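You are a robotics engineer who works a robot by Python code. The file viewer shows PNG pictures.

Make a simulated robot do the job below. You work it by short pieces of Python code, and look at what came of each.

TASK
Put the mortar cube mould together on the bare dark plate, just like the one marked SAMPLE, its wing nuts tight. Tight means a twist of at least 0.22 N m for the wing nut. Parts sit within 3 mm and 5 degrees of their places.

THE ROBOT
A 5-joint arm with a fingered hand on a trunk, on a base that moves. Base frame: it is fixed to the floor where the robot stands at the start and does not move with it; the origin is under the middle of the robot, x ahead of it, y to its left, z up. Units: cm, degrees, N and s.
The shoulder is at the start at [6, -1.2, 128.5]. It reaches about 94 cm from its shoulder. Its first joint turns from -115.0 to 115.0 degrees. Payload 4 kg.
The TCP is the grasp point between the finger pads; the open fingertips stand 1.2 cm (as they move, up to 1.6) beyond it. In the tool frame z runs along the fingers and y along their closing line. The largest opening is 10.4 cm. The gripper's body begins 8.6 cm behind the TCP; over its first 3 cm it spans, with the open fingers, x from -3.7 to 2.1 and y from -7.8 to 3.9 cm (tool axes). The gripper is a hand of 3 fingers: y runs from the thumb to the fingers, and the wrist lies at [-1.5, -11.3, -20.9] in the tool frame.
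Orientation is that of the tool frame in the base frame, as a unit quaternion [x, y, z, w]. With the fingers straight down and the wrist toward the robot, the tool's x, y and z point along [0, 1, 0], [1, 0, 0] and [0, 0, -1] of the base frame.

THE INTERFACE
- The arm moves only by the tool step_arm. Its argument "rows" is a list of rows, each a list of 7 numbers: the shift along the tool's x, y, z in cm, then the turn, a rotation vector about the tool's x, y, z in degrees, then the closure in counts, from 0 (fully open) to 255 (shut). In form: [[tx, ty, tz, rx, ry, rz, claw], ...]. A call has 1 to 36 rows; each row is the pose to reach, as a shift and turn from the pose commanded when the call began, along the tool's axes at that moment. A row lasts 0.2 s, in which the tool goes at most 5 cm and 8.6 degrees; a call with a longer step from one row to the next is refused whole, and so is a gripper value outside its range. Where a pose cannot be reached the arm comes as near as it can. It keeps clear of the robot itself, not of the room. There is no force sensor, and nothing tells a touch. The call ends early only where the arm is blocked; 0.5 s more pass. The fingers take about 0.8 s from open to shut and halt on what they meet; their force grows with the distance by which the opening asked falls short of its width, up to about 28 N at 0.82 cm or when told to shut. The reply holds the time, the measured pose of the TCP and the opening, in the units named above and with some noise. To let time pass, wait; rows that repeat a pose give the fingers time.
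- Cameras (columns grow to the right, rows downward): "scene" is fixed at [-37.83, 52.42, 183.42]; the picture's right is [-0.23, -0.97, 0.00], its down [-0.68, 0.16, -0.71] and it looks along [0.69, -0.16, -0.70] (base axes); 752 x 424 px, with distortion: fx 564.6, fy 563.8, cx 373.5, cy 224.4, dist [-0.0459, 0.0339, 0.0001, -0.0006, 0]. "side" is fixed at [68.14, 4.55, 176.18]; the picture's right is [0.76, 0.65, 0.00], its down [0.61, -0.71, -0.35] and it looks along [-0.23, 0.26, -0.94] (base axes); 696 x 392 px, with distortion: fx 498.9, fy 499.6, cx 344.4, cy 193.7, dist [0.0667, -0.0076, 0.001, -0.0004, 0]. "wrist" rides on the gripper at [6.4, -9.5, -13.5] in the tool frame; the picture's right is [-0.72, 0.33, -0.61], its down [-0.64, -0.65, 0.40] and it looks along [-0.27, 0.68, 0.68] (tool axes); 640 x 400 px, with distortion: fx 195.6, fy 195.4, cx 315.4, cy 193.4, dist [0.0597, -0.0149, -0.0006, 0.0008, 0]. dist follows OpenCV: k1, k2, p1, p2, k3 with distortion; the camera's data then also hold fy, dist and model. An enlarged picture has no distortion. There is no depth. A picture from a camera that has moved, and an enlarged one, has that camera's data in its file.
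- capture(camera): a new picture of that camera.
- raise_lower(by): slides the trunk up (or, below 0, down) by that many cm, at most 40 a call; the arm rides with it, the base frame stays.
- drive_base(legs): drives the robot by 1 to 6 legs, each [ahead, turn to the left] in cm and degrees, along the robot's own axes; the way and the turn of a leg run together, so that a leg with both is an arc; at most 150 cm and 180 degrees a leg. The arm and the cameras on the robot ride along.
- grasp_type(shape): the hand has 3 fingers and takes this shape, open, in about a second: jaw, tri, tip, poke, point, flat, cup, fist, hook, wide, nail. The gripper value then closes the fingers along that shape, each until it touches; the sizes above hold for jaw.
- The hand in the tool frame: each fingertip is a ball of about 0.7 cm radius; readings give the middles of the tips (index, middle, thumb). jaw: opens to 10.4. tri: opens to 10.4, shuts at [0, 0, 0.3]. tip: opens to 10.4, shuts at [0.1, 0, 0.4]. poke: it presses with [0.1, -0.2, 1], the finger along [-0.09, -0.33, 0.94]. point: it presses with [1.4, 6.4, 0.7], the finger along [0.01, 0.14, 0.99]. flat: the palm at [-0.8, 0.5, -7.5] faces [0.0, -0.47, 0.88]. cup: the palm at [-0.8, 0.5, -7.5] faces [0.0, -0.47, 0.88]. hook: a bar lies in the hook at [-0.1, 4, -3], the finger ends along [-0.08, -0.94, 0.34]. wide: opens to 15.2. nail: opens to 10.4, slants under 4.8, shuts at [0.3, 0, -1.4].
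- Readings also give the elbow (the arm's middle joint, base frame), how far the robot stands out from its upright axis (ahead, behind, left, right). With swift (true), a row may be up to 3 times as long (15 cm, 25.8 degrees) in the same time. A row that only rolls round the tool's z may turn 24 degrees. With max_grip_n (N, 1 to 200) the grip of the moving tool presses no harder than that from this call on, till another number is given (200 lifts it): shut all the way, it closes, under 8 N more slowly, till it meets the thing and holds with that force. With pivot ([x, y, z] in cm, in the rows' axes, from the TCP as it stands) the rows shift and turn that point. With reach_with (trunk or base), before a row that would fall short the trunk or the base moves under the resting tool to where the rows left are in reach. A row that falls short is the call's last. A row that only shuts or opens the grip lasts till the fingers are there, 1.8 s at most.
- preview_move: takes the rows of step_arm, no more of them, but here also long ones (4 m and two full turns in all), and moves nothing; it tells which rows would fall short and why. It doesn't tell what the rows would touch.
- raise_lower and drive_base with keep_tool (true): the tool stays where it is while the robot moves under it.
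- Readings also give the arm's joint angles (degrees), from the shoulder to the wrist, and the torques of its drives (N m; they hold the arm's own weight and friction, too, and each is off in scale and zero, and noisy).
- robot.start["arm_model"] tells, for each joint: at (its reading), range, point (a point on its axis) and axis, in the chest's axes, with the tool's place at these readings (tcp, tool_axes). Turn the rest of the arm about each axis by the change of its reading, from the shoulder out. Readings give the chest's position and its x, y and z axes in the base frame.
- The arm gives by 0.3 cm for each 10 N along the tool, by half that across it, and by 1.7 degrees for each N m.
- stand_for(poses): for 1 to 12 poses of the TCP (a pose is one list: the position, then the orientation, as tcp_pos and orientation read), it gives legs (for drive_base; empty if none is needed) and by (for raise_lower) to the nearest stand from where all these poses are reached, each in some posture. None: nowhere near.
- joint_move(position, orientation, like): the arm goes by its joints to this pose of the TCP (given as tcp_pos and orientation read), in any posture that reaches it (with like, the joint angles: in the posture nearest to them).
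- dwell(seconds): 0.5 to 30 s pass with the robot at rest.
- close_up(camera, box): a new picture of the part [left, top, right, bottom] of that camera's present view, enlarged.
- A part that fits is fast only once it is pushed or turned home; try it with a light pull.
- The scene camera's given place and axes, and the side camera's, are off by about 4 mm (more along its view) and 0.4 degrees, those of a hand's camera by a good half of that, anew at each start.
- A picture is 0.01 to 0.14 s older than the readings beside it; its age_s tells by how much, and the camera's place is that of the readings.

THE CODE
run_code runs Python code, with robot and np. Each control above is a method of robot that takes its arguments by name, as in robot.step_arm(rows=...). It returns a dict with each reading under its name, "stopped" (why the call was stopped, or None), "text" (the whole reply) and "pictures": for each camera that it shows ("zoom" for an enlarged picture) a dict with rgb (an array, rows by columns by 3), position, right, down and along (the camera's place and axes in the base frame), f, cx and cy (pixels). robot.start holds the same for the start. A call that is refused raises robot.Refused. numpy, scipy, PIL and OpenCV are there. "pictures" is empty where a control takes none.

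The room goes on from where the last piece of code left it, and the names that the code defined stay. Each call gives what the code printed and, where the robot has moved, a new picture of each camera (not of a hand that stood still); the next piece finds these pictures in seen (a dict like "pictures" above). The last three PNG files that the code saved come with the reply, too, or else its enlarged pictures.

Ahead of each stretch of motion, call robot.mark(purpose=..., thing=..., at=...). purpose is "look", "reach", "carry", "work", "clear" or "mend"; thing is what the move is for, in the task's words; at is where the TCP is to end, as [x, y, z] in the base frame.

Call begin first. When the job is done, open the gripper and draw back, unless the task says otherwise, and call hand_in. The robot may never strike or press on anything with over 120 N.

Request:
begin()

```text
The code runs in /workdir/runs/start0.
time_s: 0.0
tcp_pos: [34.94, 2.63, 61.55]
orientation: [0.613, 0.627, 0.38, 0.292]
grip_width: 10.35
shape: jaw
fingertips: [[0.57, 5.81, 0.36], [-1.1, 5.84, 0.42], [0.05, -5.97, 0.14]]
joint angles: [-4.0, 148.3, 0.0, 52.6, 0.0, -115.0, 5.7]
joint torques: [-0.42, -4.91, -0.08, 0.26, -0.02, -1.06, 0.17]
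elbow: [20.57, -0.21, 97.88]
trunk travel left (down, up): [-79.8, 19.2]
robot x, y, heading: [-0.09, -1.42, -0.0]
stands out: [39.6, 28.6, 32.6, 32.6]
chest position: [-0.12, -1.16, 128.4]
chest axes: [[1.0, -0.0001, 0.0], [0.0001, 1.0, -0.0001], [0.0, 0.0001, 1.0]]
at 0 s; pictures: scene, wrist, side
```

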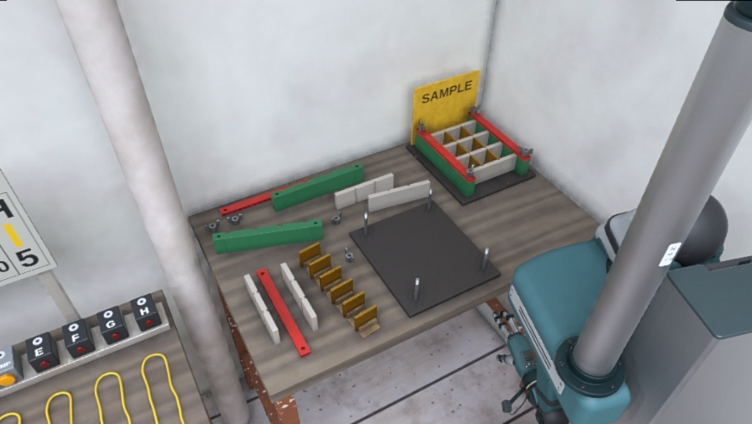

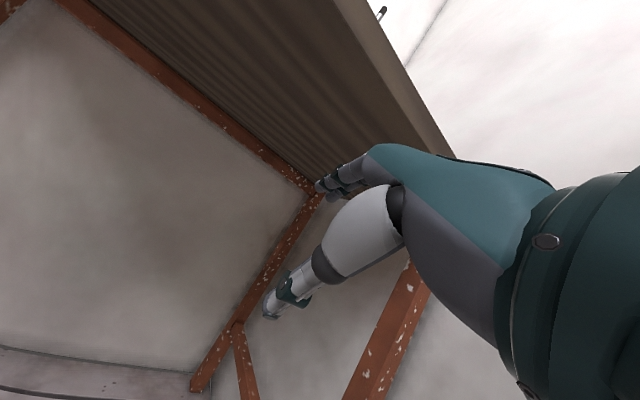

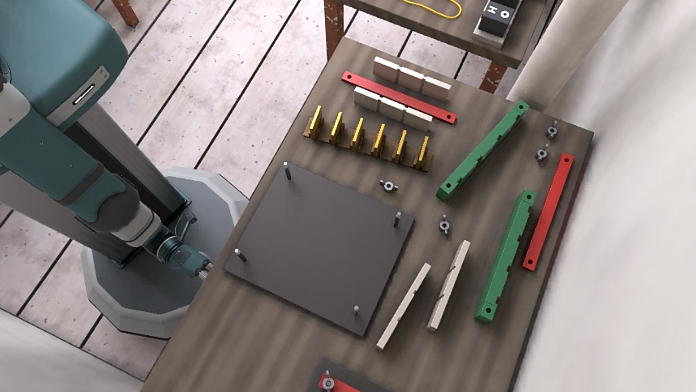

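```python
print(robot.start.keys())
print(robot.start['arm_model'])
for k,v in robot.start['pictures'].items():
    print(k,{a:b for a,b in v.items() if a!='rgb'})
r=robot.close_up(camera='scene',box=[400,60,550,210])
print(r['text'])
print({a:b for a,b in r['pictures']['zoom'].items() if a!='rgb'}, r['pictures']['zoom']['rgb'].shape)
```

```text
dict_keys(['stopped', 'text', 'time_s', 'tcp_pos', 'orientation', 'grip_width', 'shape', 'fingertips', 'joint angles', 'joint torques', 'elbow', 'trunk travel left (down, up)', 'robot x, y, heading', 'stands out', 'chest position', 'chest axes', 'pictures', 'arm_model'])
{'at': [-4.05, 148.35, 0.0, 52.6, 0.0, -115.04, 5.72], 'range': [[-112.0, 112.0], [-18.0, 155.0], [0.0, 0.0], [2.0, 147.0], [0.0, 0.0], [-115.0, 115.0], [-172.0, 172.0]], 'point': [[6.0, -0.01, -9.99], [6.0, -0.01, 0.01], [11.33, 0.37, -8.66], [20.59, 1.02, -30.84], [20.03, 0.99, -42.78], [11.43, 0.38, -65.3], [18.39, 0.87, -64.8]], 'axis': [[0.0, 0.0001, -1.0], [-0.0706, 0.9975, 0.0001], [0.0, 0.0, 0.0], [-0.0706, 0.9975, 0.0001], [0.0, 0.0, 0.0], [-0.0706, 0.9975, 0.0001], [0.995, 0.0704, 0.0715]], 'slides': [False, False, False, False, False, False, False], 'tcp': [34.96, 3.9, -66.97], 'tool_axes': [[-0.0774, 0.992, 0.0995], [0.5477, -0.0411, 0.8356], [0.8331, 0.1192, -0.5402]]}
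scene {'position': array([-37.83,  52.42, 183.42]), 'right': array([-0.2303, -0.9731,  0.    ]), 'down': array([-0.6837,  0.1618, -0.7116]), 'along': array([ 0.6925, -0.1639, -0.7026]), 'f': 564.6, 'cx': 373.5, 'cy': 224.4, 'fy': 563.8, 'dist': array([-0.0459,  0.0339,  0.0001, -0.0006,  0.    ]), 'model': 'radial', 'age_s': 0.137}
wrist {'position': array([18.11,  7.92, 61.5 ]), 'right': array([-0.2766, -0.8   ,  0.5324]), 'down': array([ 0.0289, -0.5607, -0.8275]), 'along': array([ 0.9605, -0.2136,  0.1782]), 'f': 195.6, 'cx': 315.4, 'cy': 193.4, 'fy': 195.4, 'dist': array([ 0.0597, -0.0149, -0.0006,  0.0008,  0.    ]), 'model': 'radial', 'age_s': 0.117}
side {'position': array([ 68.14,   4.55, 176.18]), 'right': array([0.7566, 0.6539, 0.    ]), 'down': array([ 0.6132, -0.7095, -0.3474]), 'along': array([-0.2272,  0.2628, -0.9377]), 'f': 498.9, 'cx': 344.4, 'cy': 193.7, 'fy': 499.6, 'dist': array([ 0.0667, -0.0076,  0.001 , -0.0004,  0.    ]), 'model': 'radial', 'age_s': 0.113}
2.78 times; it has an f, cx and cy of its own
{'position': array([-37.83,  52.42, 183.42]), 'right': array([-0.2303, -0.9731,  0.    ]), 'down': array([-0.6837,  0.1618, -0.7116]), 'along': array([ 0.6925, -0.1639, -0.7026]), 'f': 1567.0, 'cx': 92.1, 'cy': 460.6, 'age_s': 0.137} (421, 752, 3)
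at 0 s; pictures: 002_zoom.png
```

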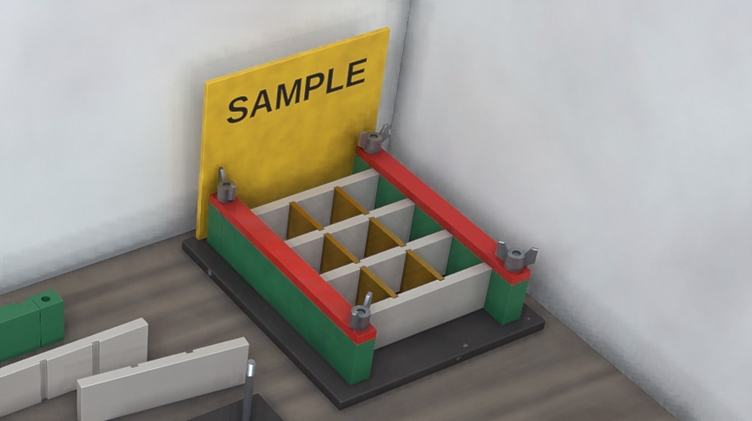

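```python
from PIL import Image
import cv2
Z={}
def zoom(cam,box,name=None,scale=1):
    r=robot.close_up(camera=cam,box=box)
    p=r['pictures']['zoom']
    if name:
        Z[name]=p
        im=Image.fromarray(p['rgb'])
        if scale!=1: im=im.resize((int(im.width*scale),int(im.height*scale)),Image.BICUBIC)
        im.save(name+'.png')
    return p
zoom('scene',[412,112,538,202],'sample1',2)
zoom('side',[290,40,490,190],'side_a',2)
zoom('side',[420,90,620,240],'side_b',2)
```

```text
at 0 s; pictures: sample1.png, side_a.png, side_b.png
```

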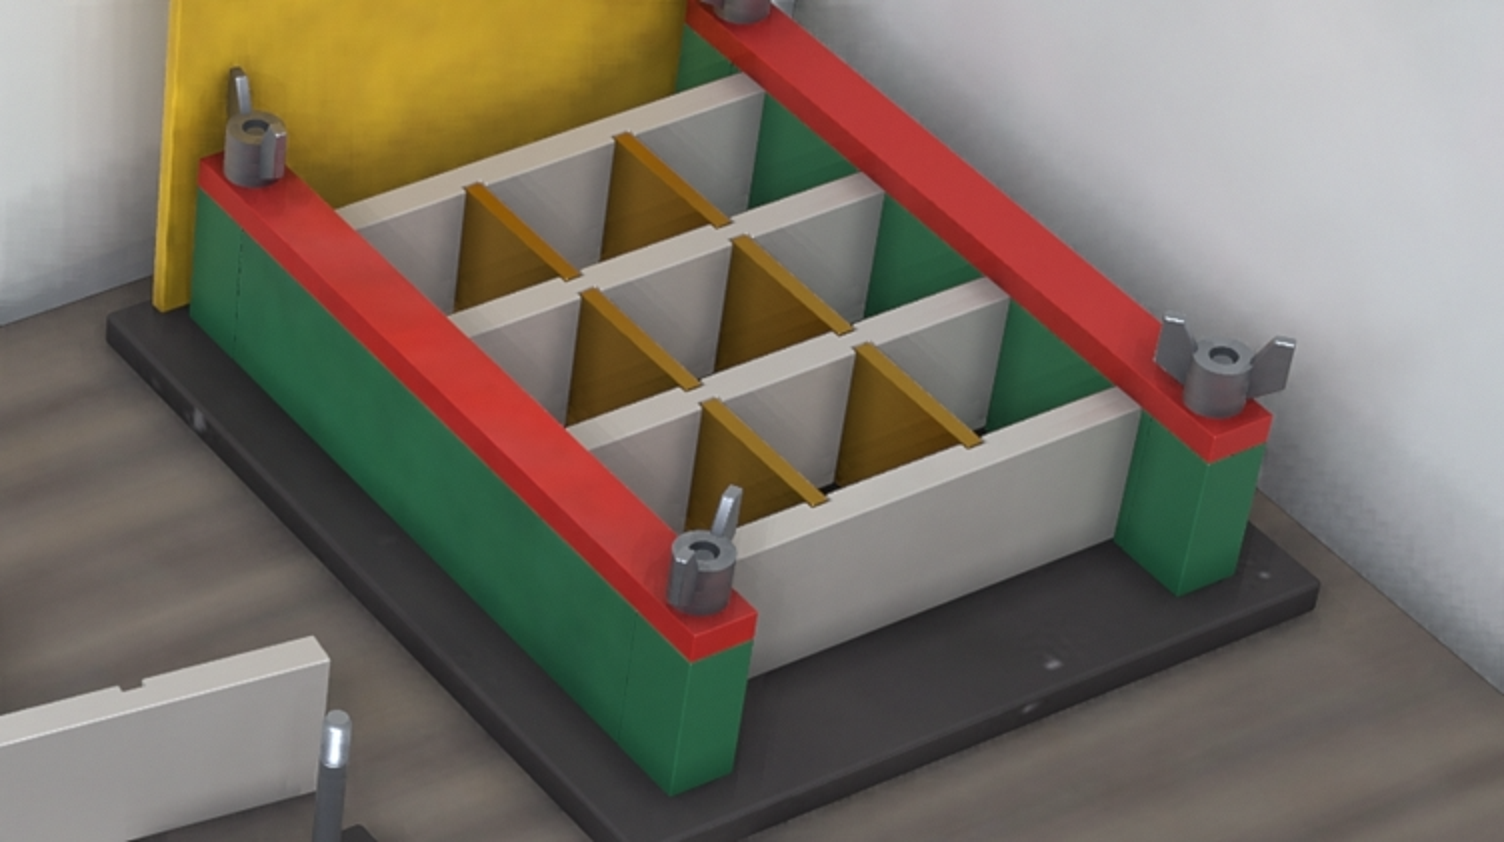

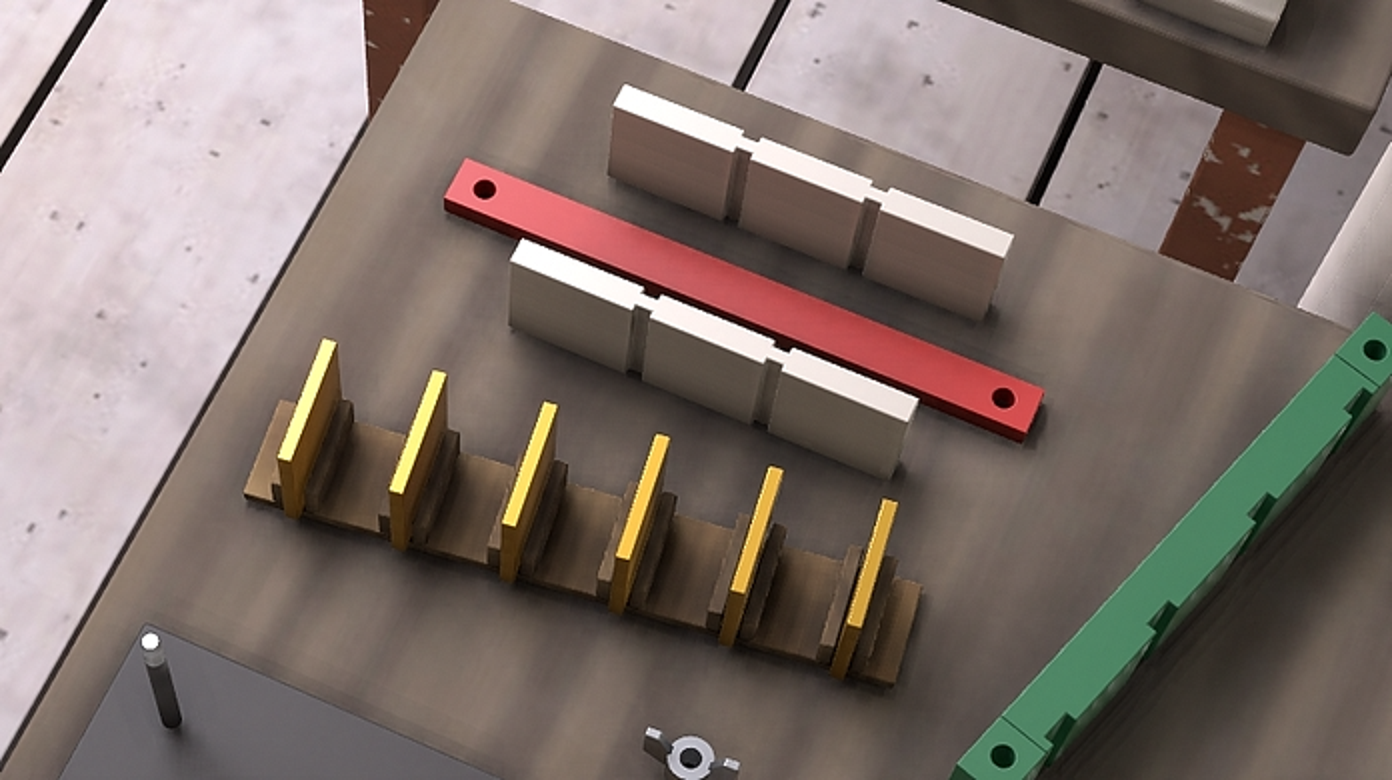

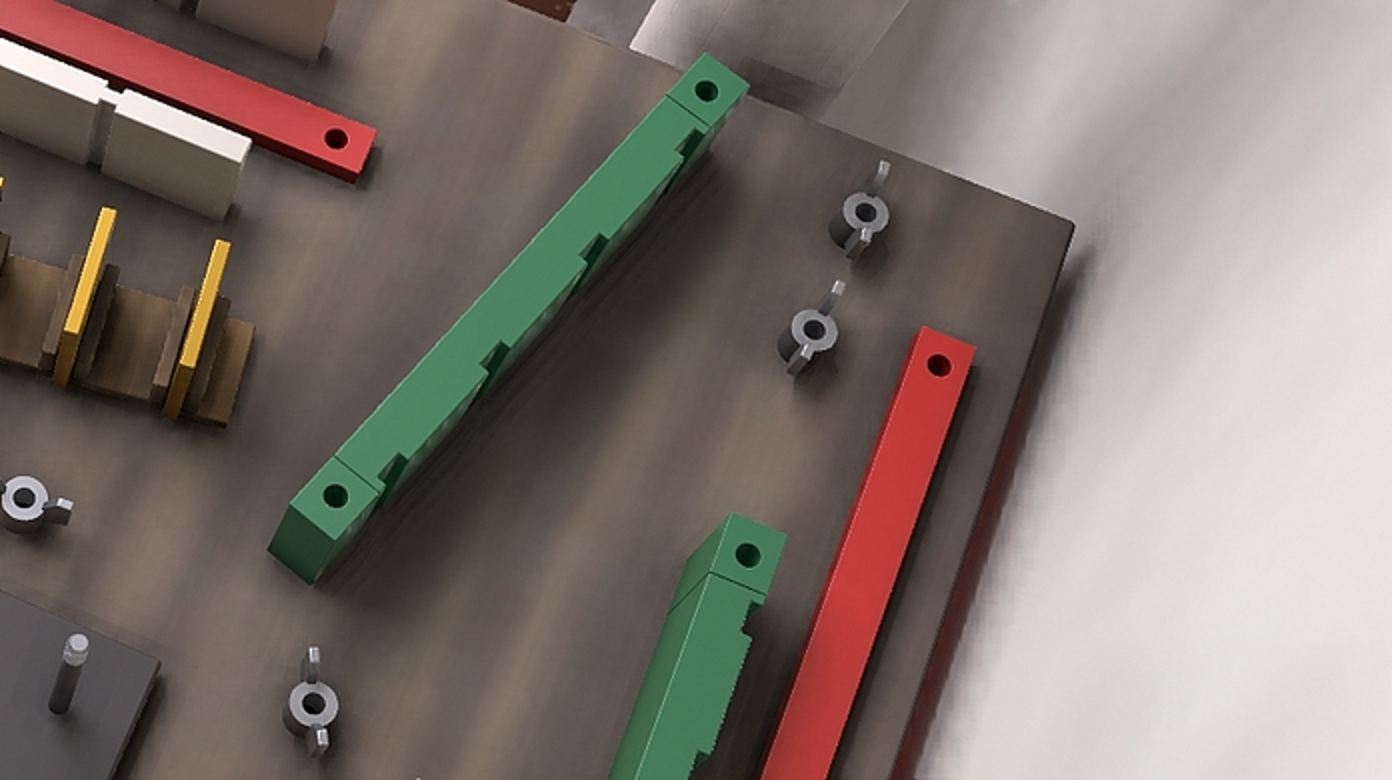

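```python
zoom('side',[200,150,440,345],'side_c',2)
zoom('side',[350,180,570,360],'side_d',2)
zoom('side',[280,330,400,392],'side_e',2)
```

```text
at 0 s; pictures: side_c.png, side_d.png, side_e.png
```

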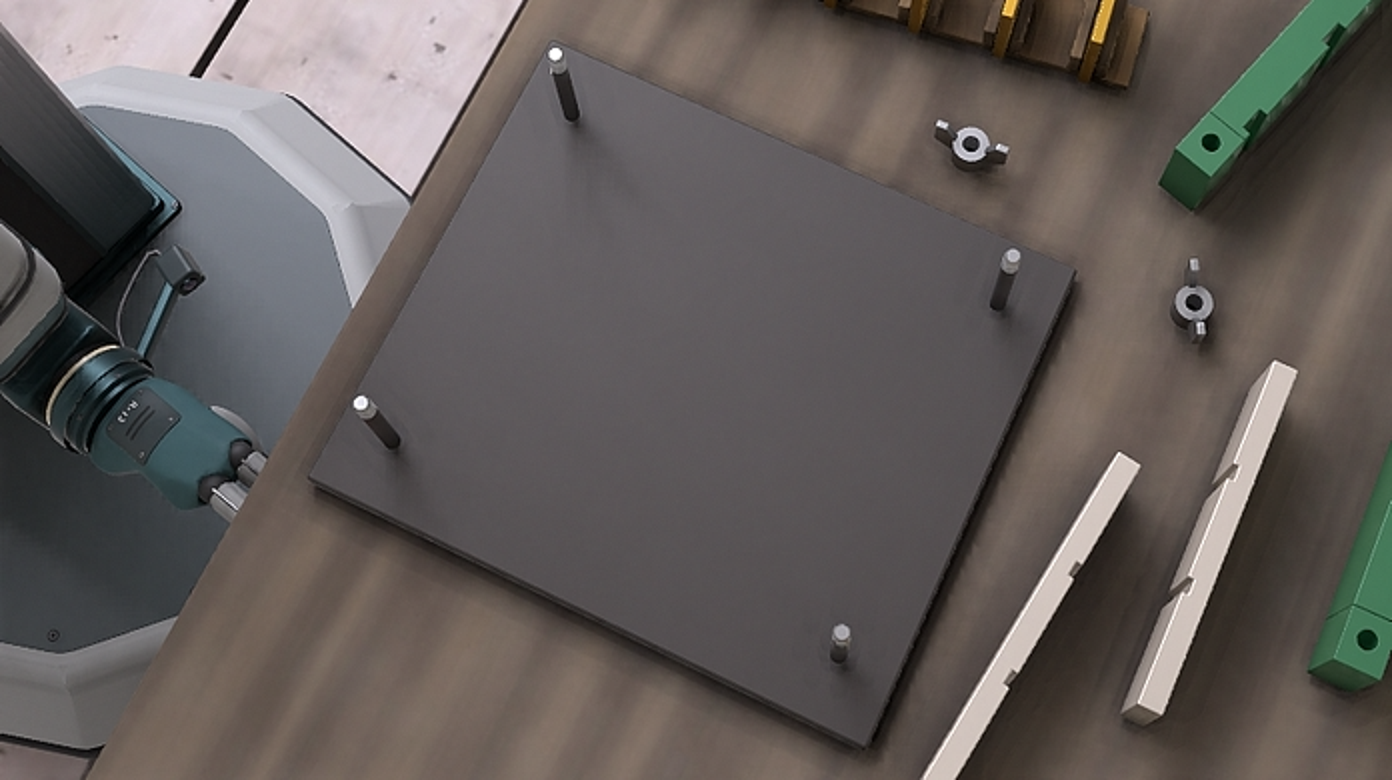

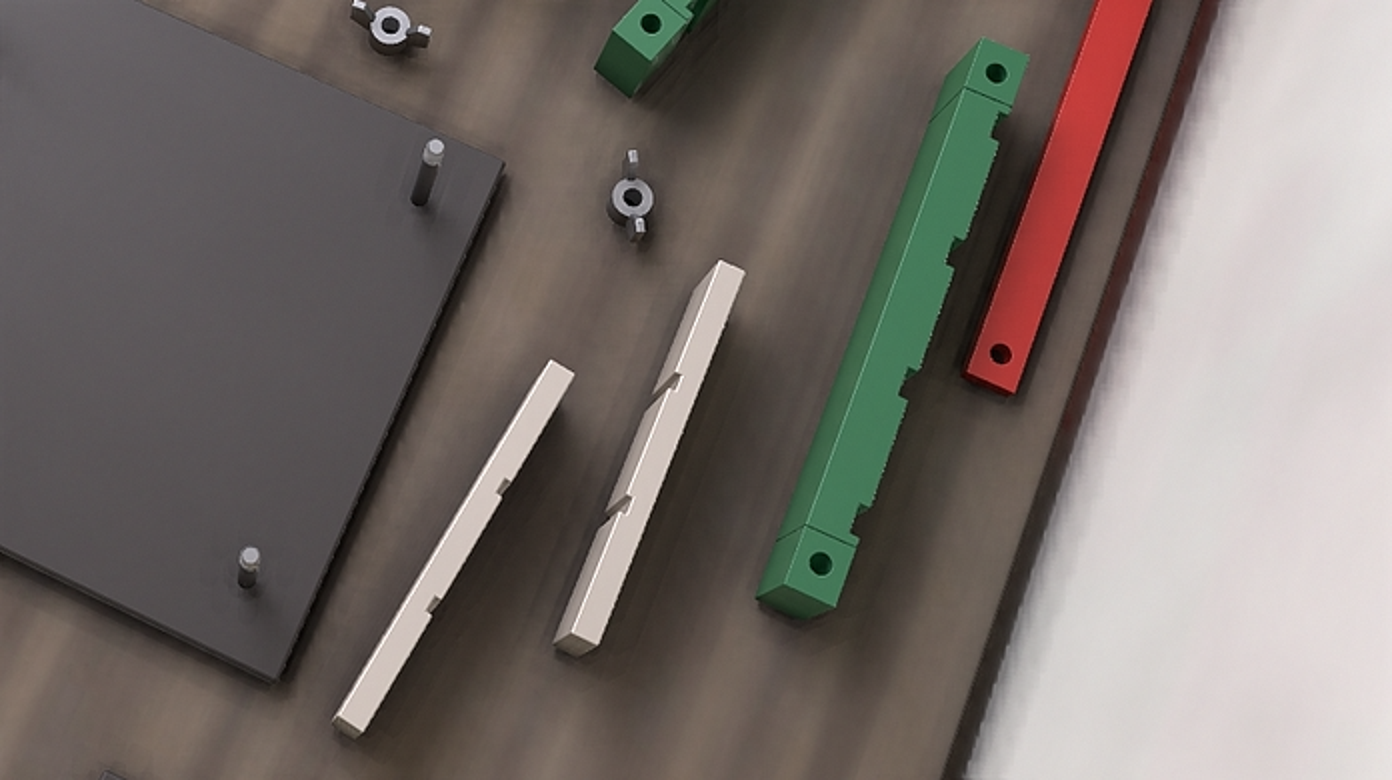

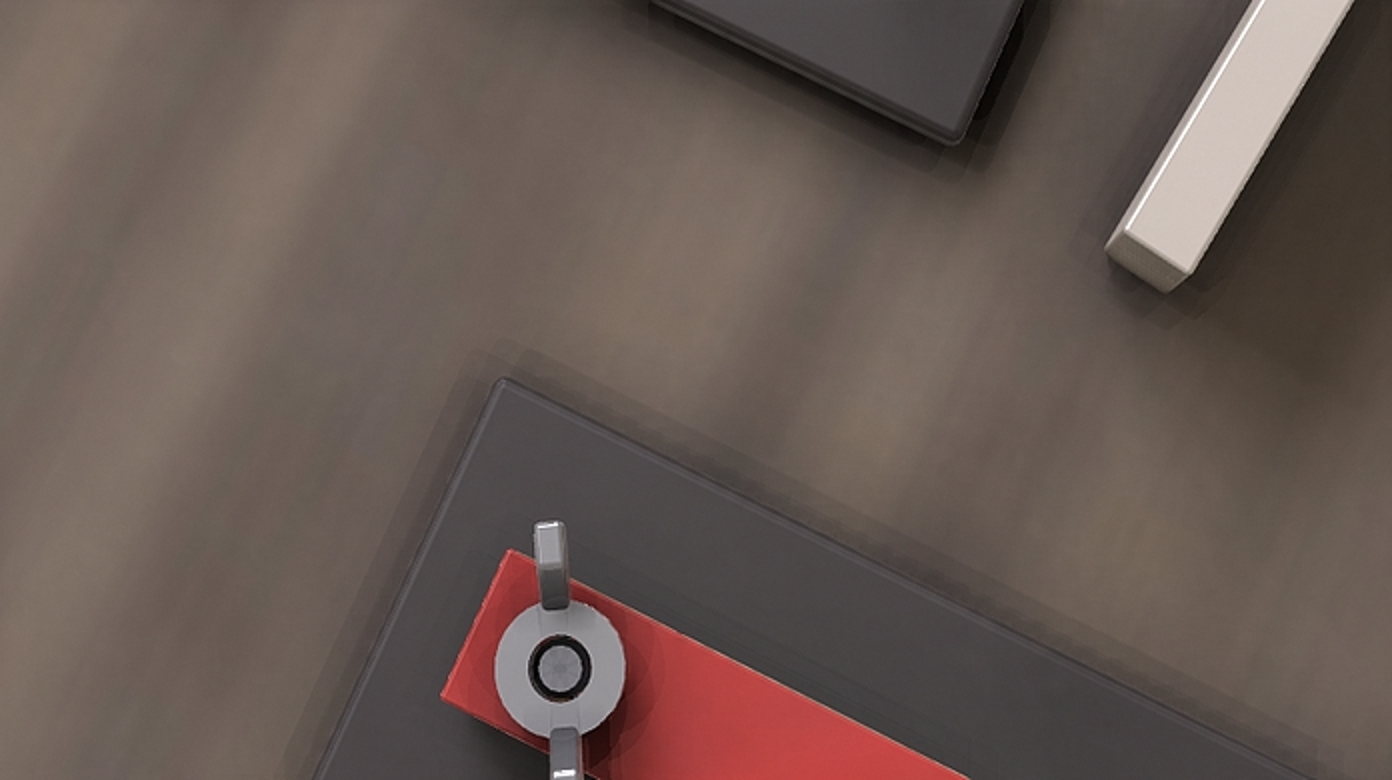

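```python
zoom('scene',[340,180,510,320],'sc_a',2)
zoom('scene',[190,155,400,275],'sc_b',2)
zoom('scene',[230,230,400,370],'sc_c',2)
```

```text
at 0 s; pictures: sc_a.png, sc_b.png, sc_c.png
```

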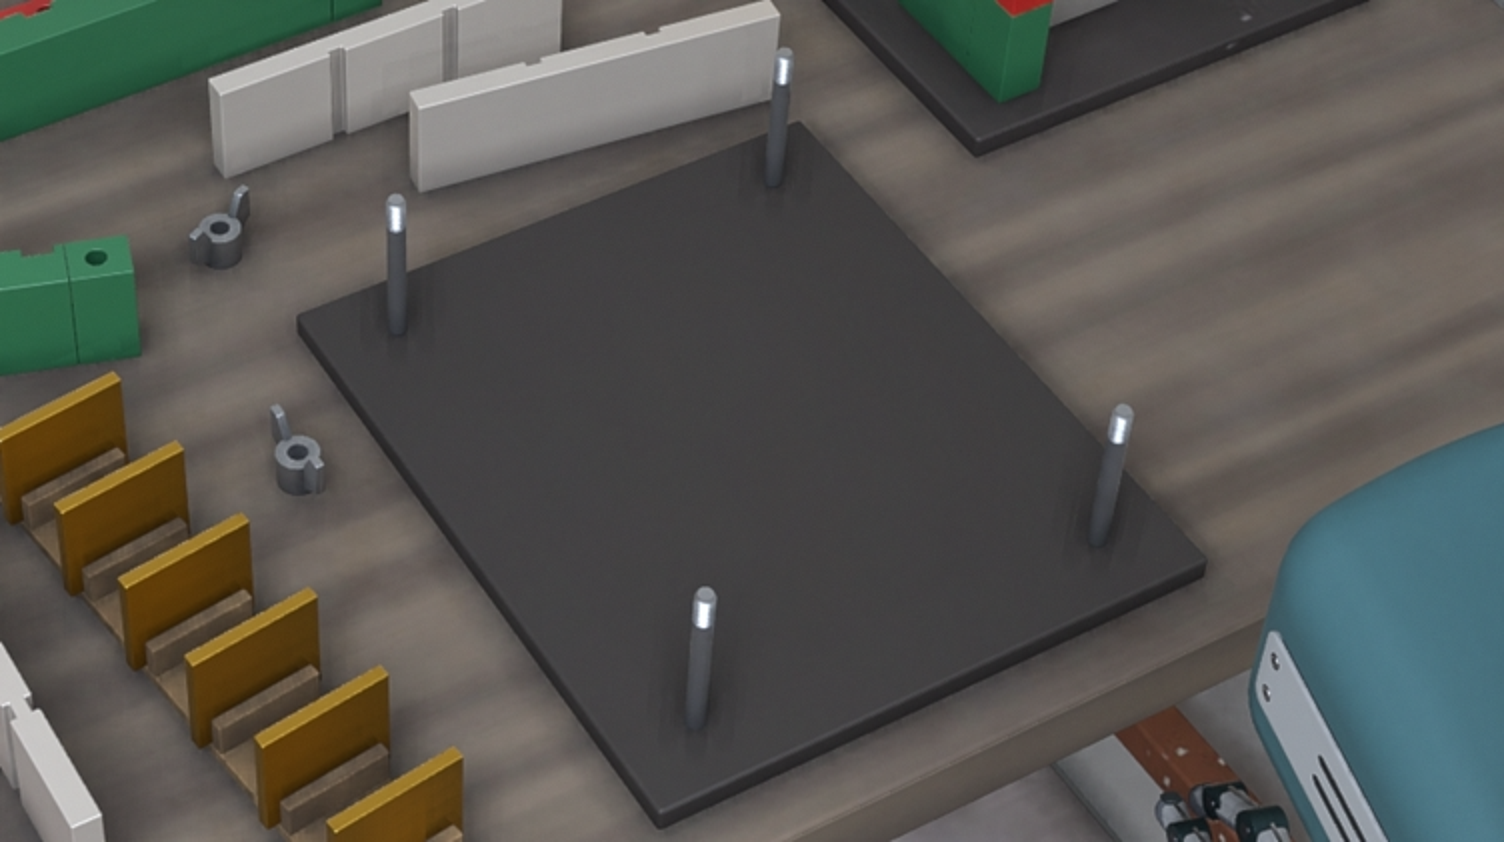

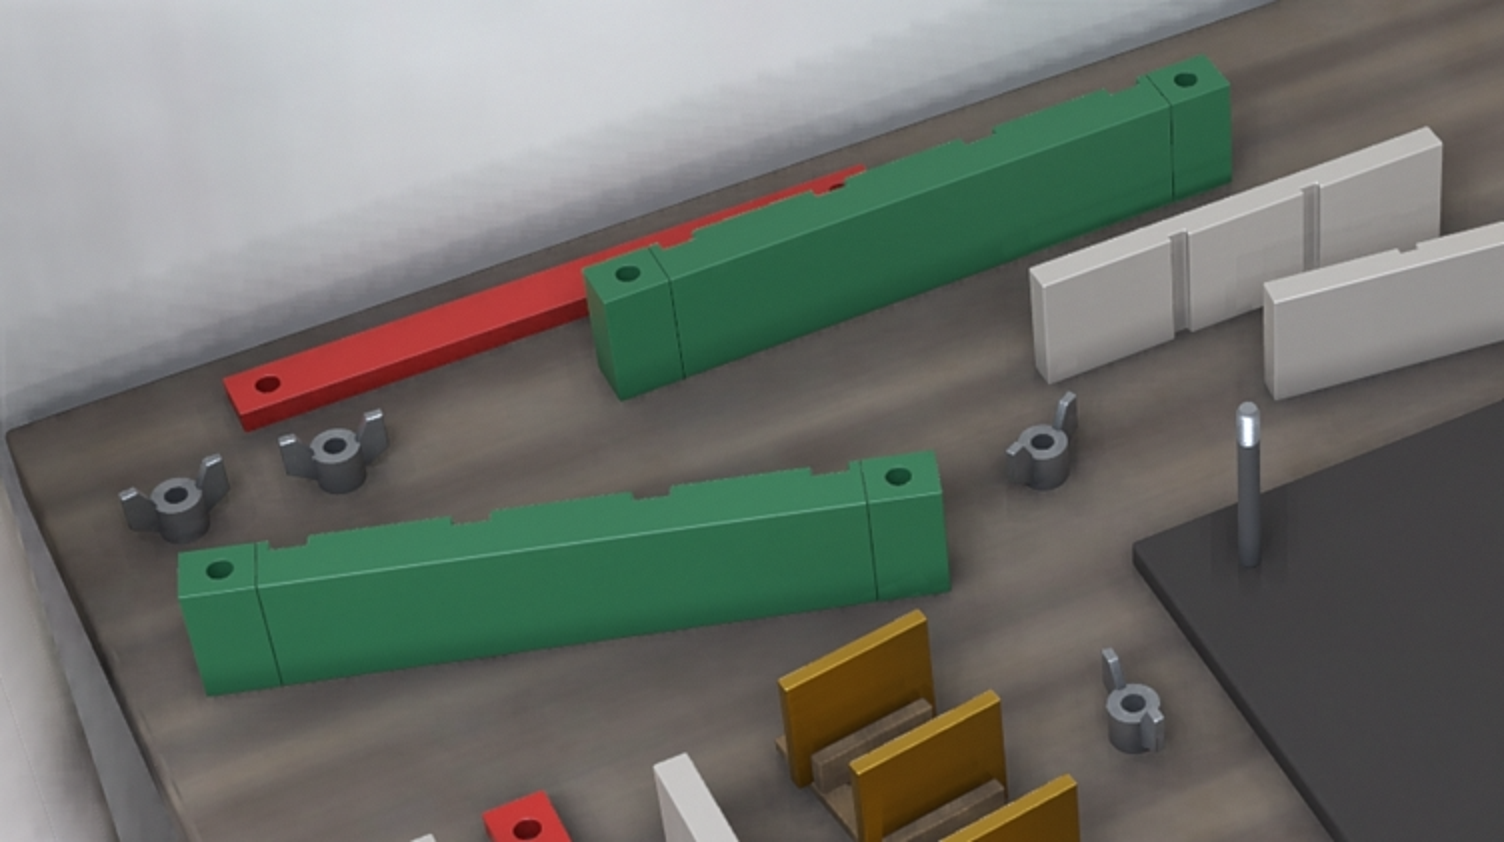

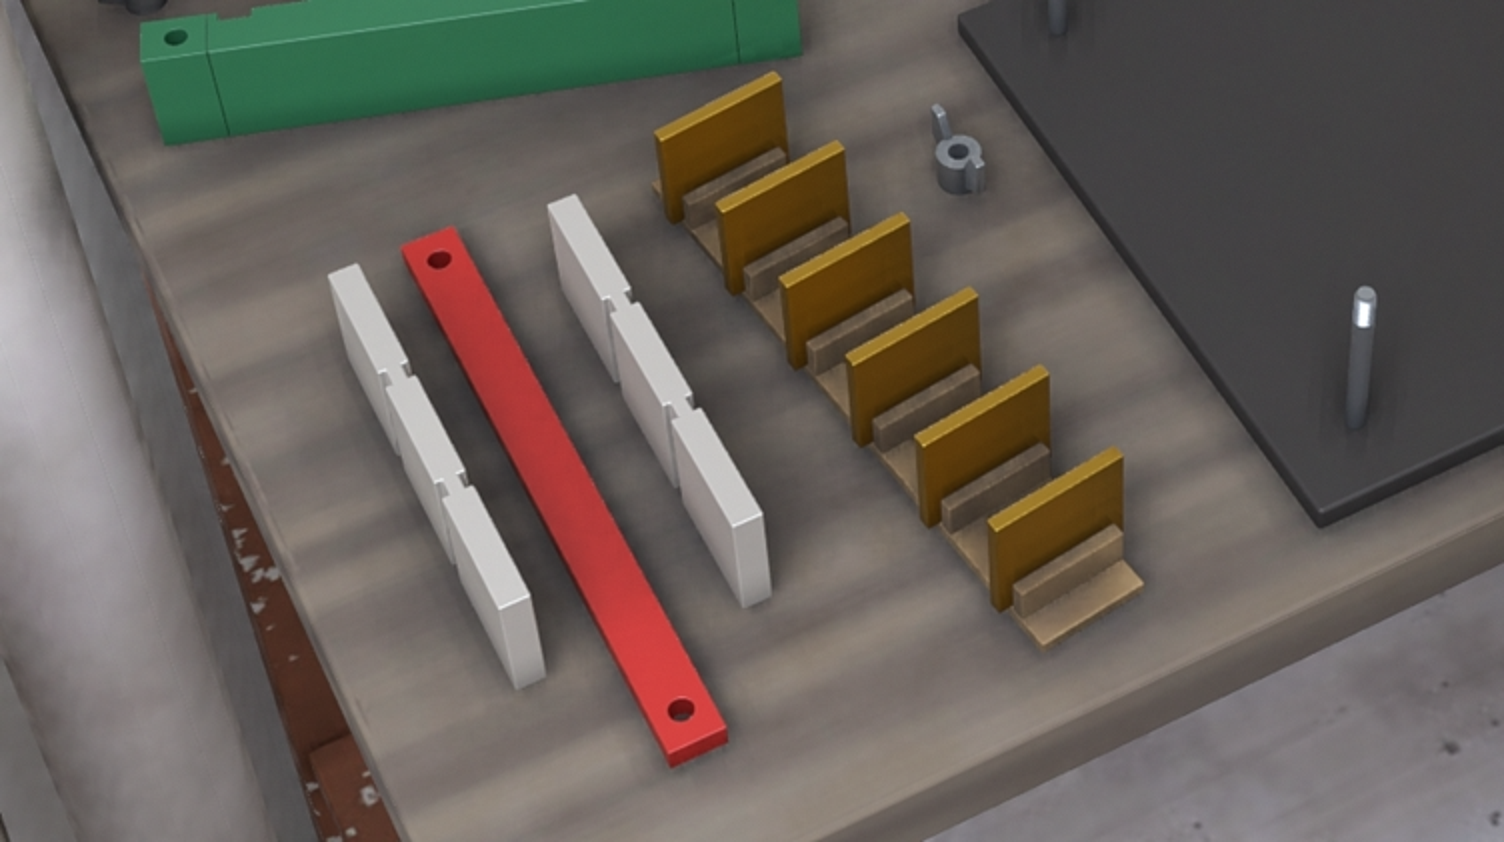

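```python
from scipy.spatial.transform import Rotation as Rot
np.set_printoptions(precision=2,suppress=True,linewidth=160)
def ray(p,u,v,s=1):
    u=(u+0.5)/s-0.5; v=(v+0.5)/s-0.5
    x=(u-p['cx'])/p['f']; y=(v-p['cy'])/p.get('fy',p['f'])
    if 'dist' in p:
        pt=cv2.undistortPoints(np.array([[[x,y]]],float),np.eye(3),np.array(p['dist'],float))
        x,y=pt[0,0]
    d=np.array(p['right'])*x+np.array(p['down'])*y+np.array(p['along'])
    return np.array(p['position'],float),d/np.linalg.norm(d)
def tri(rays):
    A=np.zeros((3,3));b=np.zeros(3)
    for o,d in rays:
        M=np.eye(3)-np.outer(d,d);A+=M;b+=M@o
    X=np.linalg.solve(A,b)
    return X,[np.linalg.norm(np.cross(X-o,d)) for o,d in rays]
C={
'sA':(('side_c',556,54),('sc_a',705,594)),
'sB':(('side_c',1012,257),('sc_a',396,200)),
'sC':(('side_c',841,633),('sc_a',784,54)),
'sD':(('side_c',361,403),('sc_a',1122,410)),
'pA':(('side_c',553,41),('sc_a',660,812)),
'pB':(('side_c',1076,270),('sc_a',298,317)),
'pC':(('side_c',866,748),('sc_a',801,122)),
'pD':(('side_c',309,478),('sc_a',1205,560)),
'g1a':(('side_b',706,91),('sc_b',219,569)),
'g1b':(('side_b',335,495),('sc_b',898,476)),
'g2a':(('side_d',996,73),('sc_b',627,273)),
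'g2b':(('side_d',820,563),('sc_b',1185,79)),
'r2a':(('side_b',938,365),('sc_b',267,384)),
'r1a':(('side_a',484,189),('sc_c',681,709)),
'r1b':(('side_a',1003,398),('sc_c',439,259)),
'n1':(('side_c',971,144),('sc_b',1133,703)),
'n2':(('side_b',313,703),('sc_b',1042,441)),
'n3':(('side_b',814,329),('sc_b',335,445)),
'n4':(('side_b',865,212),('sc_b',176,495)),
'sn':(('side_e',560,668),('sample1',703,550)),
}
for k,obs in C.items():
    X,e=tri([ray(Z[n],u,v,2) for n,u,v in obs])
    print(k,X,np.round(e,2))
```

```text
sA [35.17 25.7  90.89] [0.13 0.13]
sB [57.4  31.84 91.  ] [0.05 0.05]
sC [62.28 14.23 91.03] [0.11 0.11]
sD [40.1   8.04 90.94] [0.16 0.16]
pA [31.66 28.   83.34] [0.13 0.13]
pB [59.19 35.71 83.51] [0.08 0.08]
pC [65.83 11.89 83.61] [0.21 0.21]
pD [38.3   4.21 83.34] [0.19 0.19]
g1a [61.35 66.73 87.41] [0.08 0.08]
g1b [60.51 43.63 87.48] [0.02 0.02]
g2a [73.22 51.58 87.54] [0.04 0.04]
g2b [79.47 29.36 87.68] [0.04 0.04]
r2a [74.71 65.2  83.51] [0.08 0.08]
r1a [28.72 51.69 83.25] [0.01 0.01]
r1b [50.97 57.88 83.39] [0.04 0.04]
n1 [51.33 37.31 84.01] [0.06 0.06]
n2 [64.53 37.95 84.14] [0.03 0.03]
n3 [70.18 62.9  84.14] [0.04 0.04]
n4 [68.91 68.59 84.08] [0.07 0.07]
sn [66.4   2.42 91.39] [0.18 0.18]
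at 0 s; pictures: none, as the robot has not moved
```

```python
import time
zoom('side',[0,0,348,392],'side_r',2)
zoom('scene',[376,0,752,424],'sc_r',2)
zoom('scene',[0,150,400,424],'sc_l',2)
```

```text
at 0 s; pictures: side_r.png, sc_r.png, sc_l.png
```

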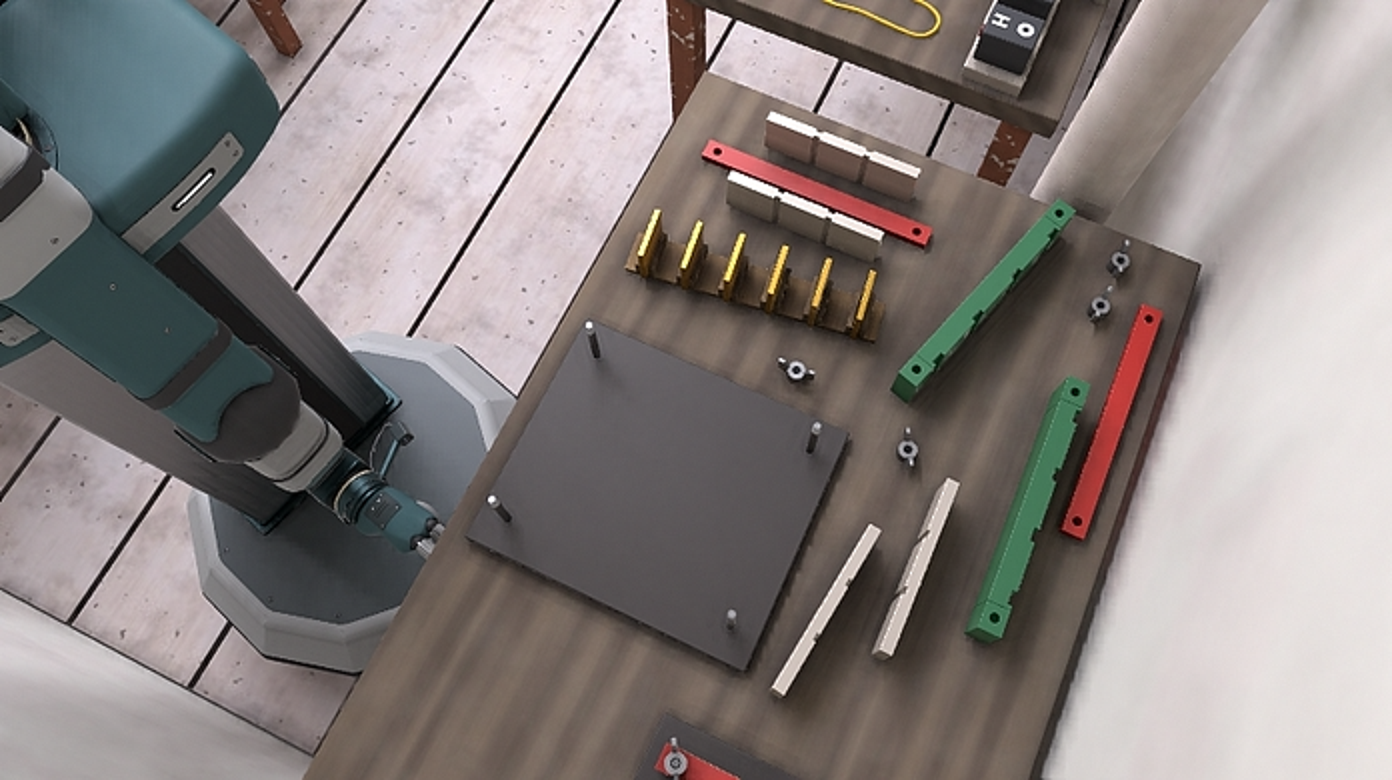

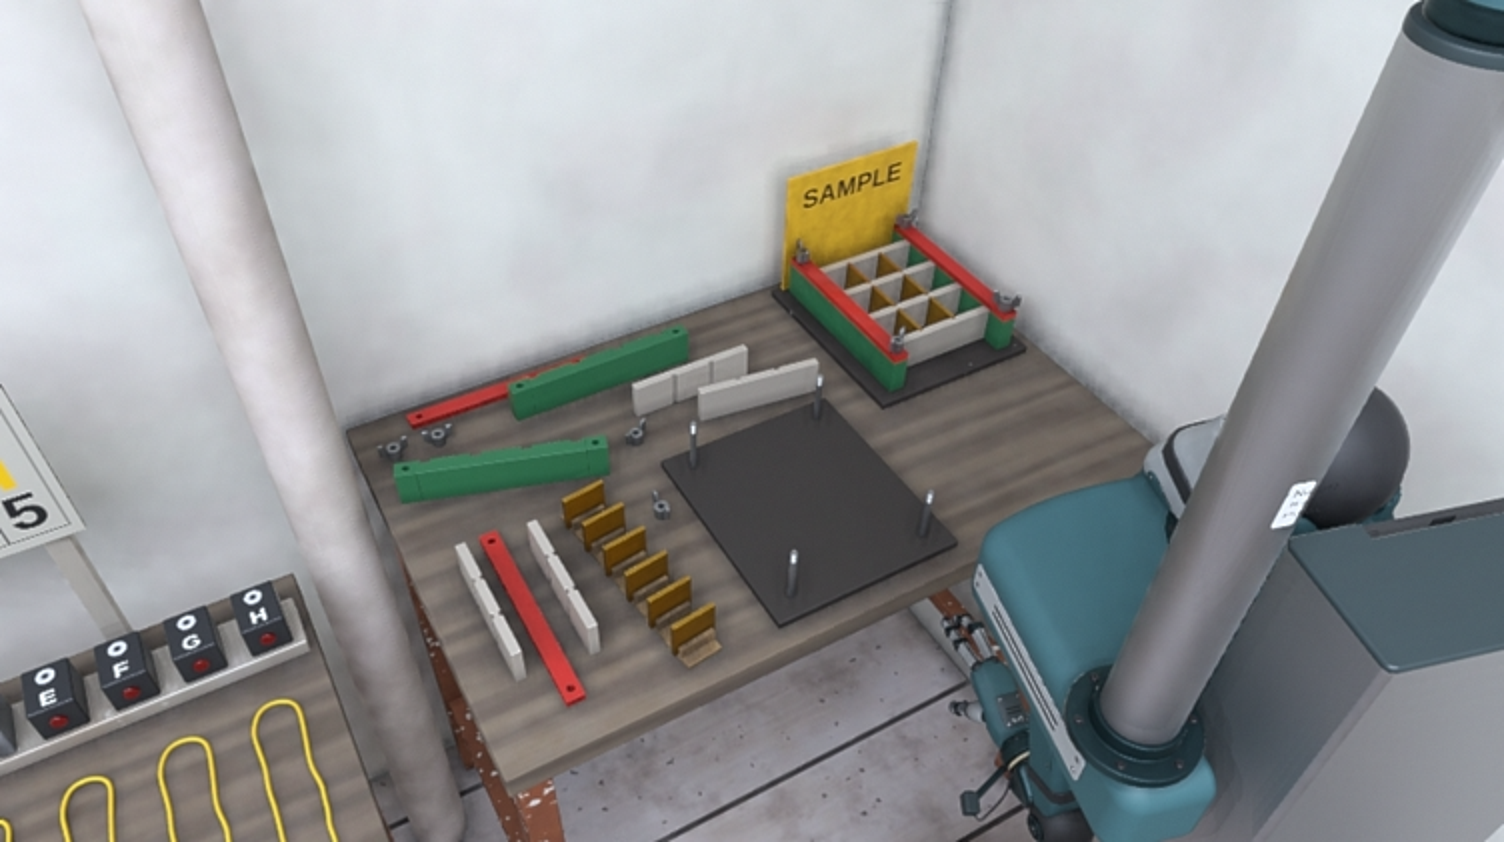

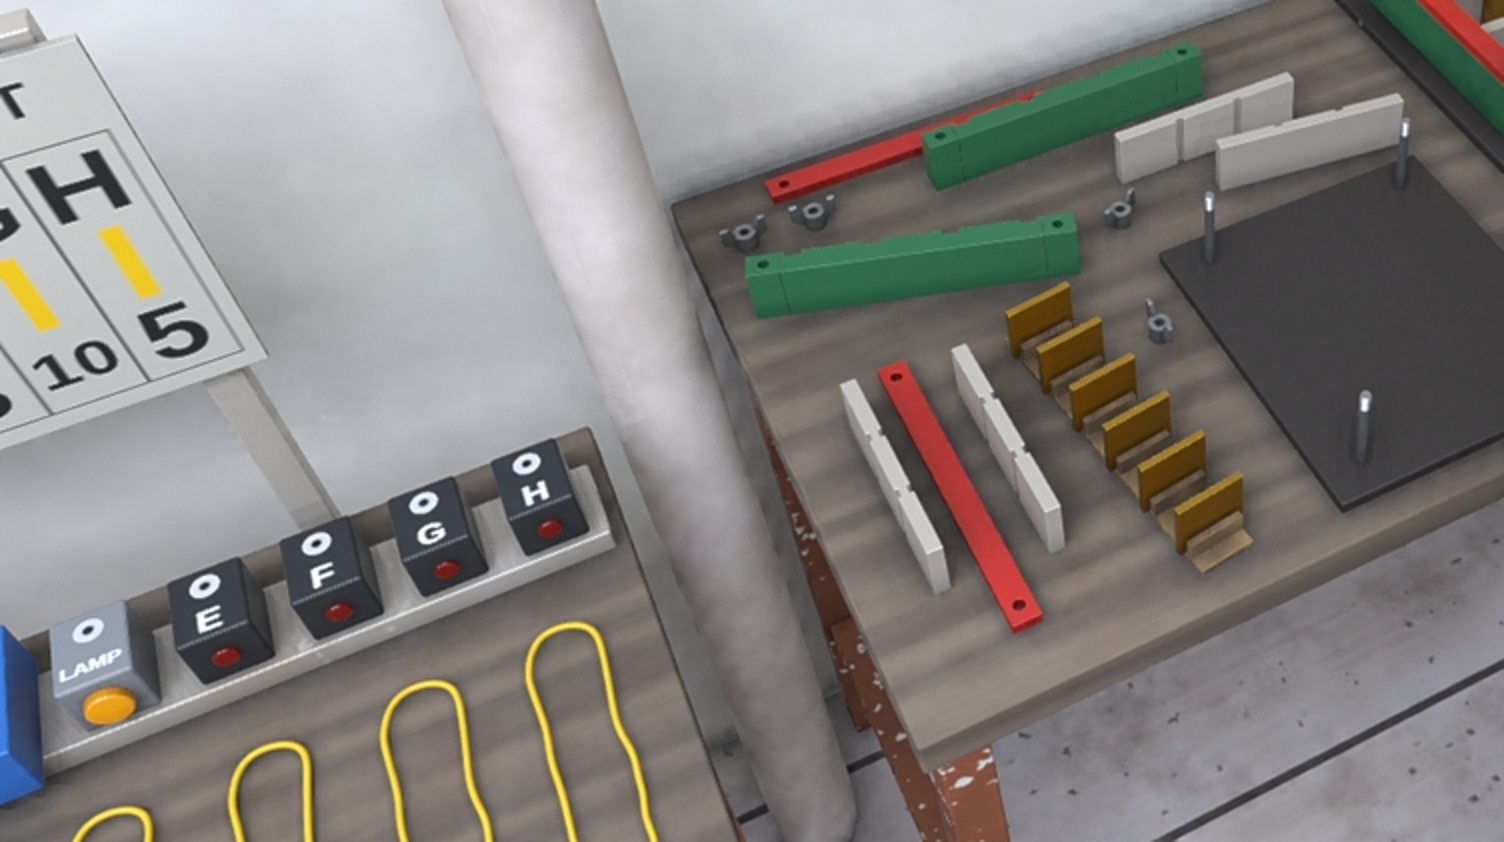

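```python
def onz(p,u,v,z,s=1):
    o,d=ray(p,u,v,s); return o+d*(z-o[2])/d[2]
TH=np.radians(15.5)
U=np.array([np.cos(TH),np.sin(TH),0]);V=np.array([-np.sin(TH),np.cos(TH),0])
def uv(X): return np.array([X@U,X@V,X[2]])
for n,(a,b) in {'tabFL':((709,71),(506,783)),'tabBL':((1201,263),(346,431)),'t2BR':((1054,120),(294,575))}.items():
    X,e=tri([ray(Z['side_r'],*a,2),ray(Z['sc_r'],*b,2)]);print(n,X,uv(X),np.round(e,2))
for n,a,z in [('front edge',(305,778),82.4),('front edge',(517,396),82.4),('back',(1030,778),82.4),('wall floor',(0,588),0),('wall floor',(314,755),0),
  ('col FL',(398,405),24),('col FR',(262,527),24),('base',(188,525),15),('base',(203,590),15),('base',(260,658),15),('base',(360,672),15),('base',(457,345),15),('base',(515,396),15),('base',(370,333),15),
  ('leg2',(290,52),0),('t2 edge',(700,0),75)]:
    X=onz(Z['side_r'],*a,z,2);print(n,X,uv(X))
for n,a,z in [('right edge',(1150,445),82.4),('right edge',(1022,335),82.4),('back edge',(770,290),82.4),('pillar foot',(430,842),0),('front',(970,570),82.4)]:
    X=onz(Z['sc_r'],*a,z,2);print(n,X,uv(X))
for k,obs in C.items():
    X,e=tri([ray(Z[n],u,v,2) for n,u,v in obs])
    print(k,uv(X))
print(uv(np.array([-0.09,-1.42,0])),uv(np.array(robot.start['tcp_pos'])))
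```

```text
tabFL [20.32 59.78 81.7 ] [35.56 52.18 81.7 ] [0.21 0.21]
tabBL [75.45 74.94 82.35] [92.74 52.05 82.35] [0.02 0.02]
t2BR [53.6  81.35 80.39] [73.39 64.07 80.39] [0.13 0.13]
front edge [ 42.68 -19.68  82.4 ] [ 35.87 -30.37  82.4 ]
front edge [31.77 17.62 82.4 ] [35.32  8.49 82.4 ]
back [90.47 21.62 82.4 ] [92.95 -3.34 82.4 ]
wall floor [-43.35 -55.21   0.  ] [-56.53 -41.61   0.  ]
wall floor [ 18.75 -37.64   0.  ] [  8.01 -41.29   0.  ]
col FL [-4.27 12.16 24.  ] [-0.87 12.86 24.  ]
col FR [ -5.49 -15.16  24.  ] [ -9.34 -13.14  24.  ]
base [-19.23 -24.    15.  ] [-24.94 -17.99  15.  ]
base [ -9.11 -29.15  15.  ] [-16.57 -25.65  15.  ]
base [  5.86 -30.09  15.  ] [ -2.39 -30.56  15.  ]
base [ 19.21 -21.33  15.  ] [ 12.81 -25.69  15.  ]
base [-8.92 26.91 15.  ] [-1.4  28.32 15.  ]
base [ 5.37 26.79 15.  ] [12.33 24.38 15.  ]
base [-22.06  18.56  15.  ] [-16.3   23.78  15.  ]
leg2 [-91.89  53.1    0.  ] [-74.36  75.73   0.  ]
t2 edge [ 9.1  71.33 75.  ] [27.83 66.31 75.  ]
right edge [ 48.53 -27.21  82.4 ] [ 39.49 -39.19  82.4 ]
right edge [ 73.46 -20.66  82.4 ] [ 65.26 -39.54  82.4 ]
back edge [92.35 12.05 82.4 ] [ 92.21 -13.07  82.4 ]
pillar foot [58.68 79.35  0.  ] [77.75 60.78  0.  ]
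front [34.47  3.89 82.4 ] [34.25 -5.47 82.4 ]
sA [40.76 15.36 90.89]
sB [63.82 15.34 91.  ]
sC [63.82 -2.93 91.03]
sD [40.79 -2.97 90.94]
pA [37.99 18.53 83.34]
pB [66.58 18.59 83.51]
pC [66.61 -6.14 83.61]
pD [38.03 -6.18 83.34]
g1a [76.95 47.91 87.41]
g1b [69.97 25.87 87.48]
g2a [84.34 30.13 87.54]
g2b [84.43  7.06 87.68]
r2a [89.42 42.86 83.51]
r1a [41.49 42.14 83.25]
r1b [64.58 42.15 83.39]
n1 [59.43 22.24 84.01]
n2 [72.33 19.32 84.14]
n3 [84.44 41.86 84.14]
n4 [84.74 47.68 84.08]
sn [ 64.63 -15.41  91.39]
[-0.47 -1.34  0.  ] [34.37 -6.8  61.55]
at 0 s; pictures: none, as the robot has not moved
```

```python
r=robot.capture(camera='wrist'); Z['w0']=r['pictures']['wrist']
Image.fromarray(Z['w0']['rgb']).resize((1600,1000),Image.BICUBIC).save('w0.png')
zoom('wrist',[230,130,430,330],'w0z',2)
zoom('scene',[440,280,600,424],'sc_hand',2)
```

```text
at 0 s; pictures: w0.png, w0z.png, sc_hand.png
```

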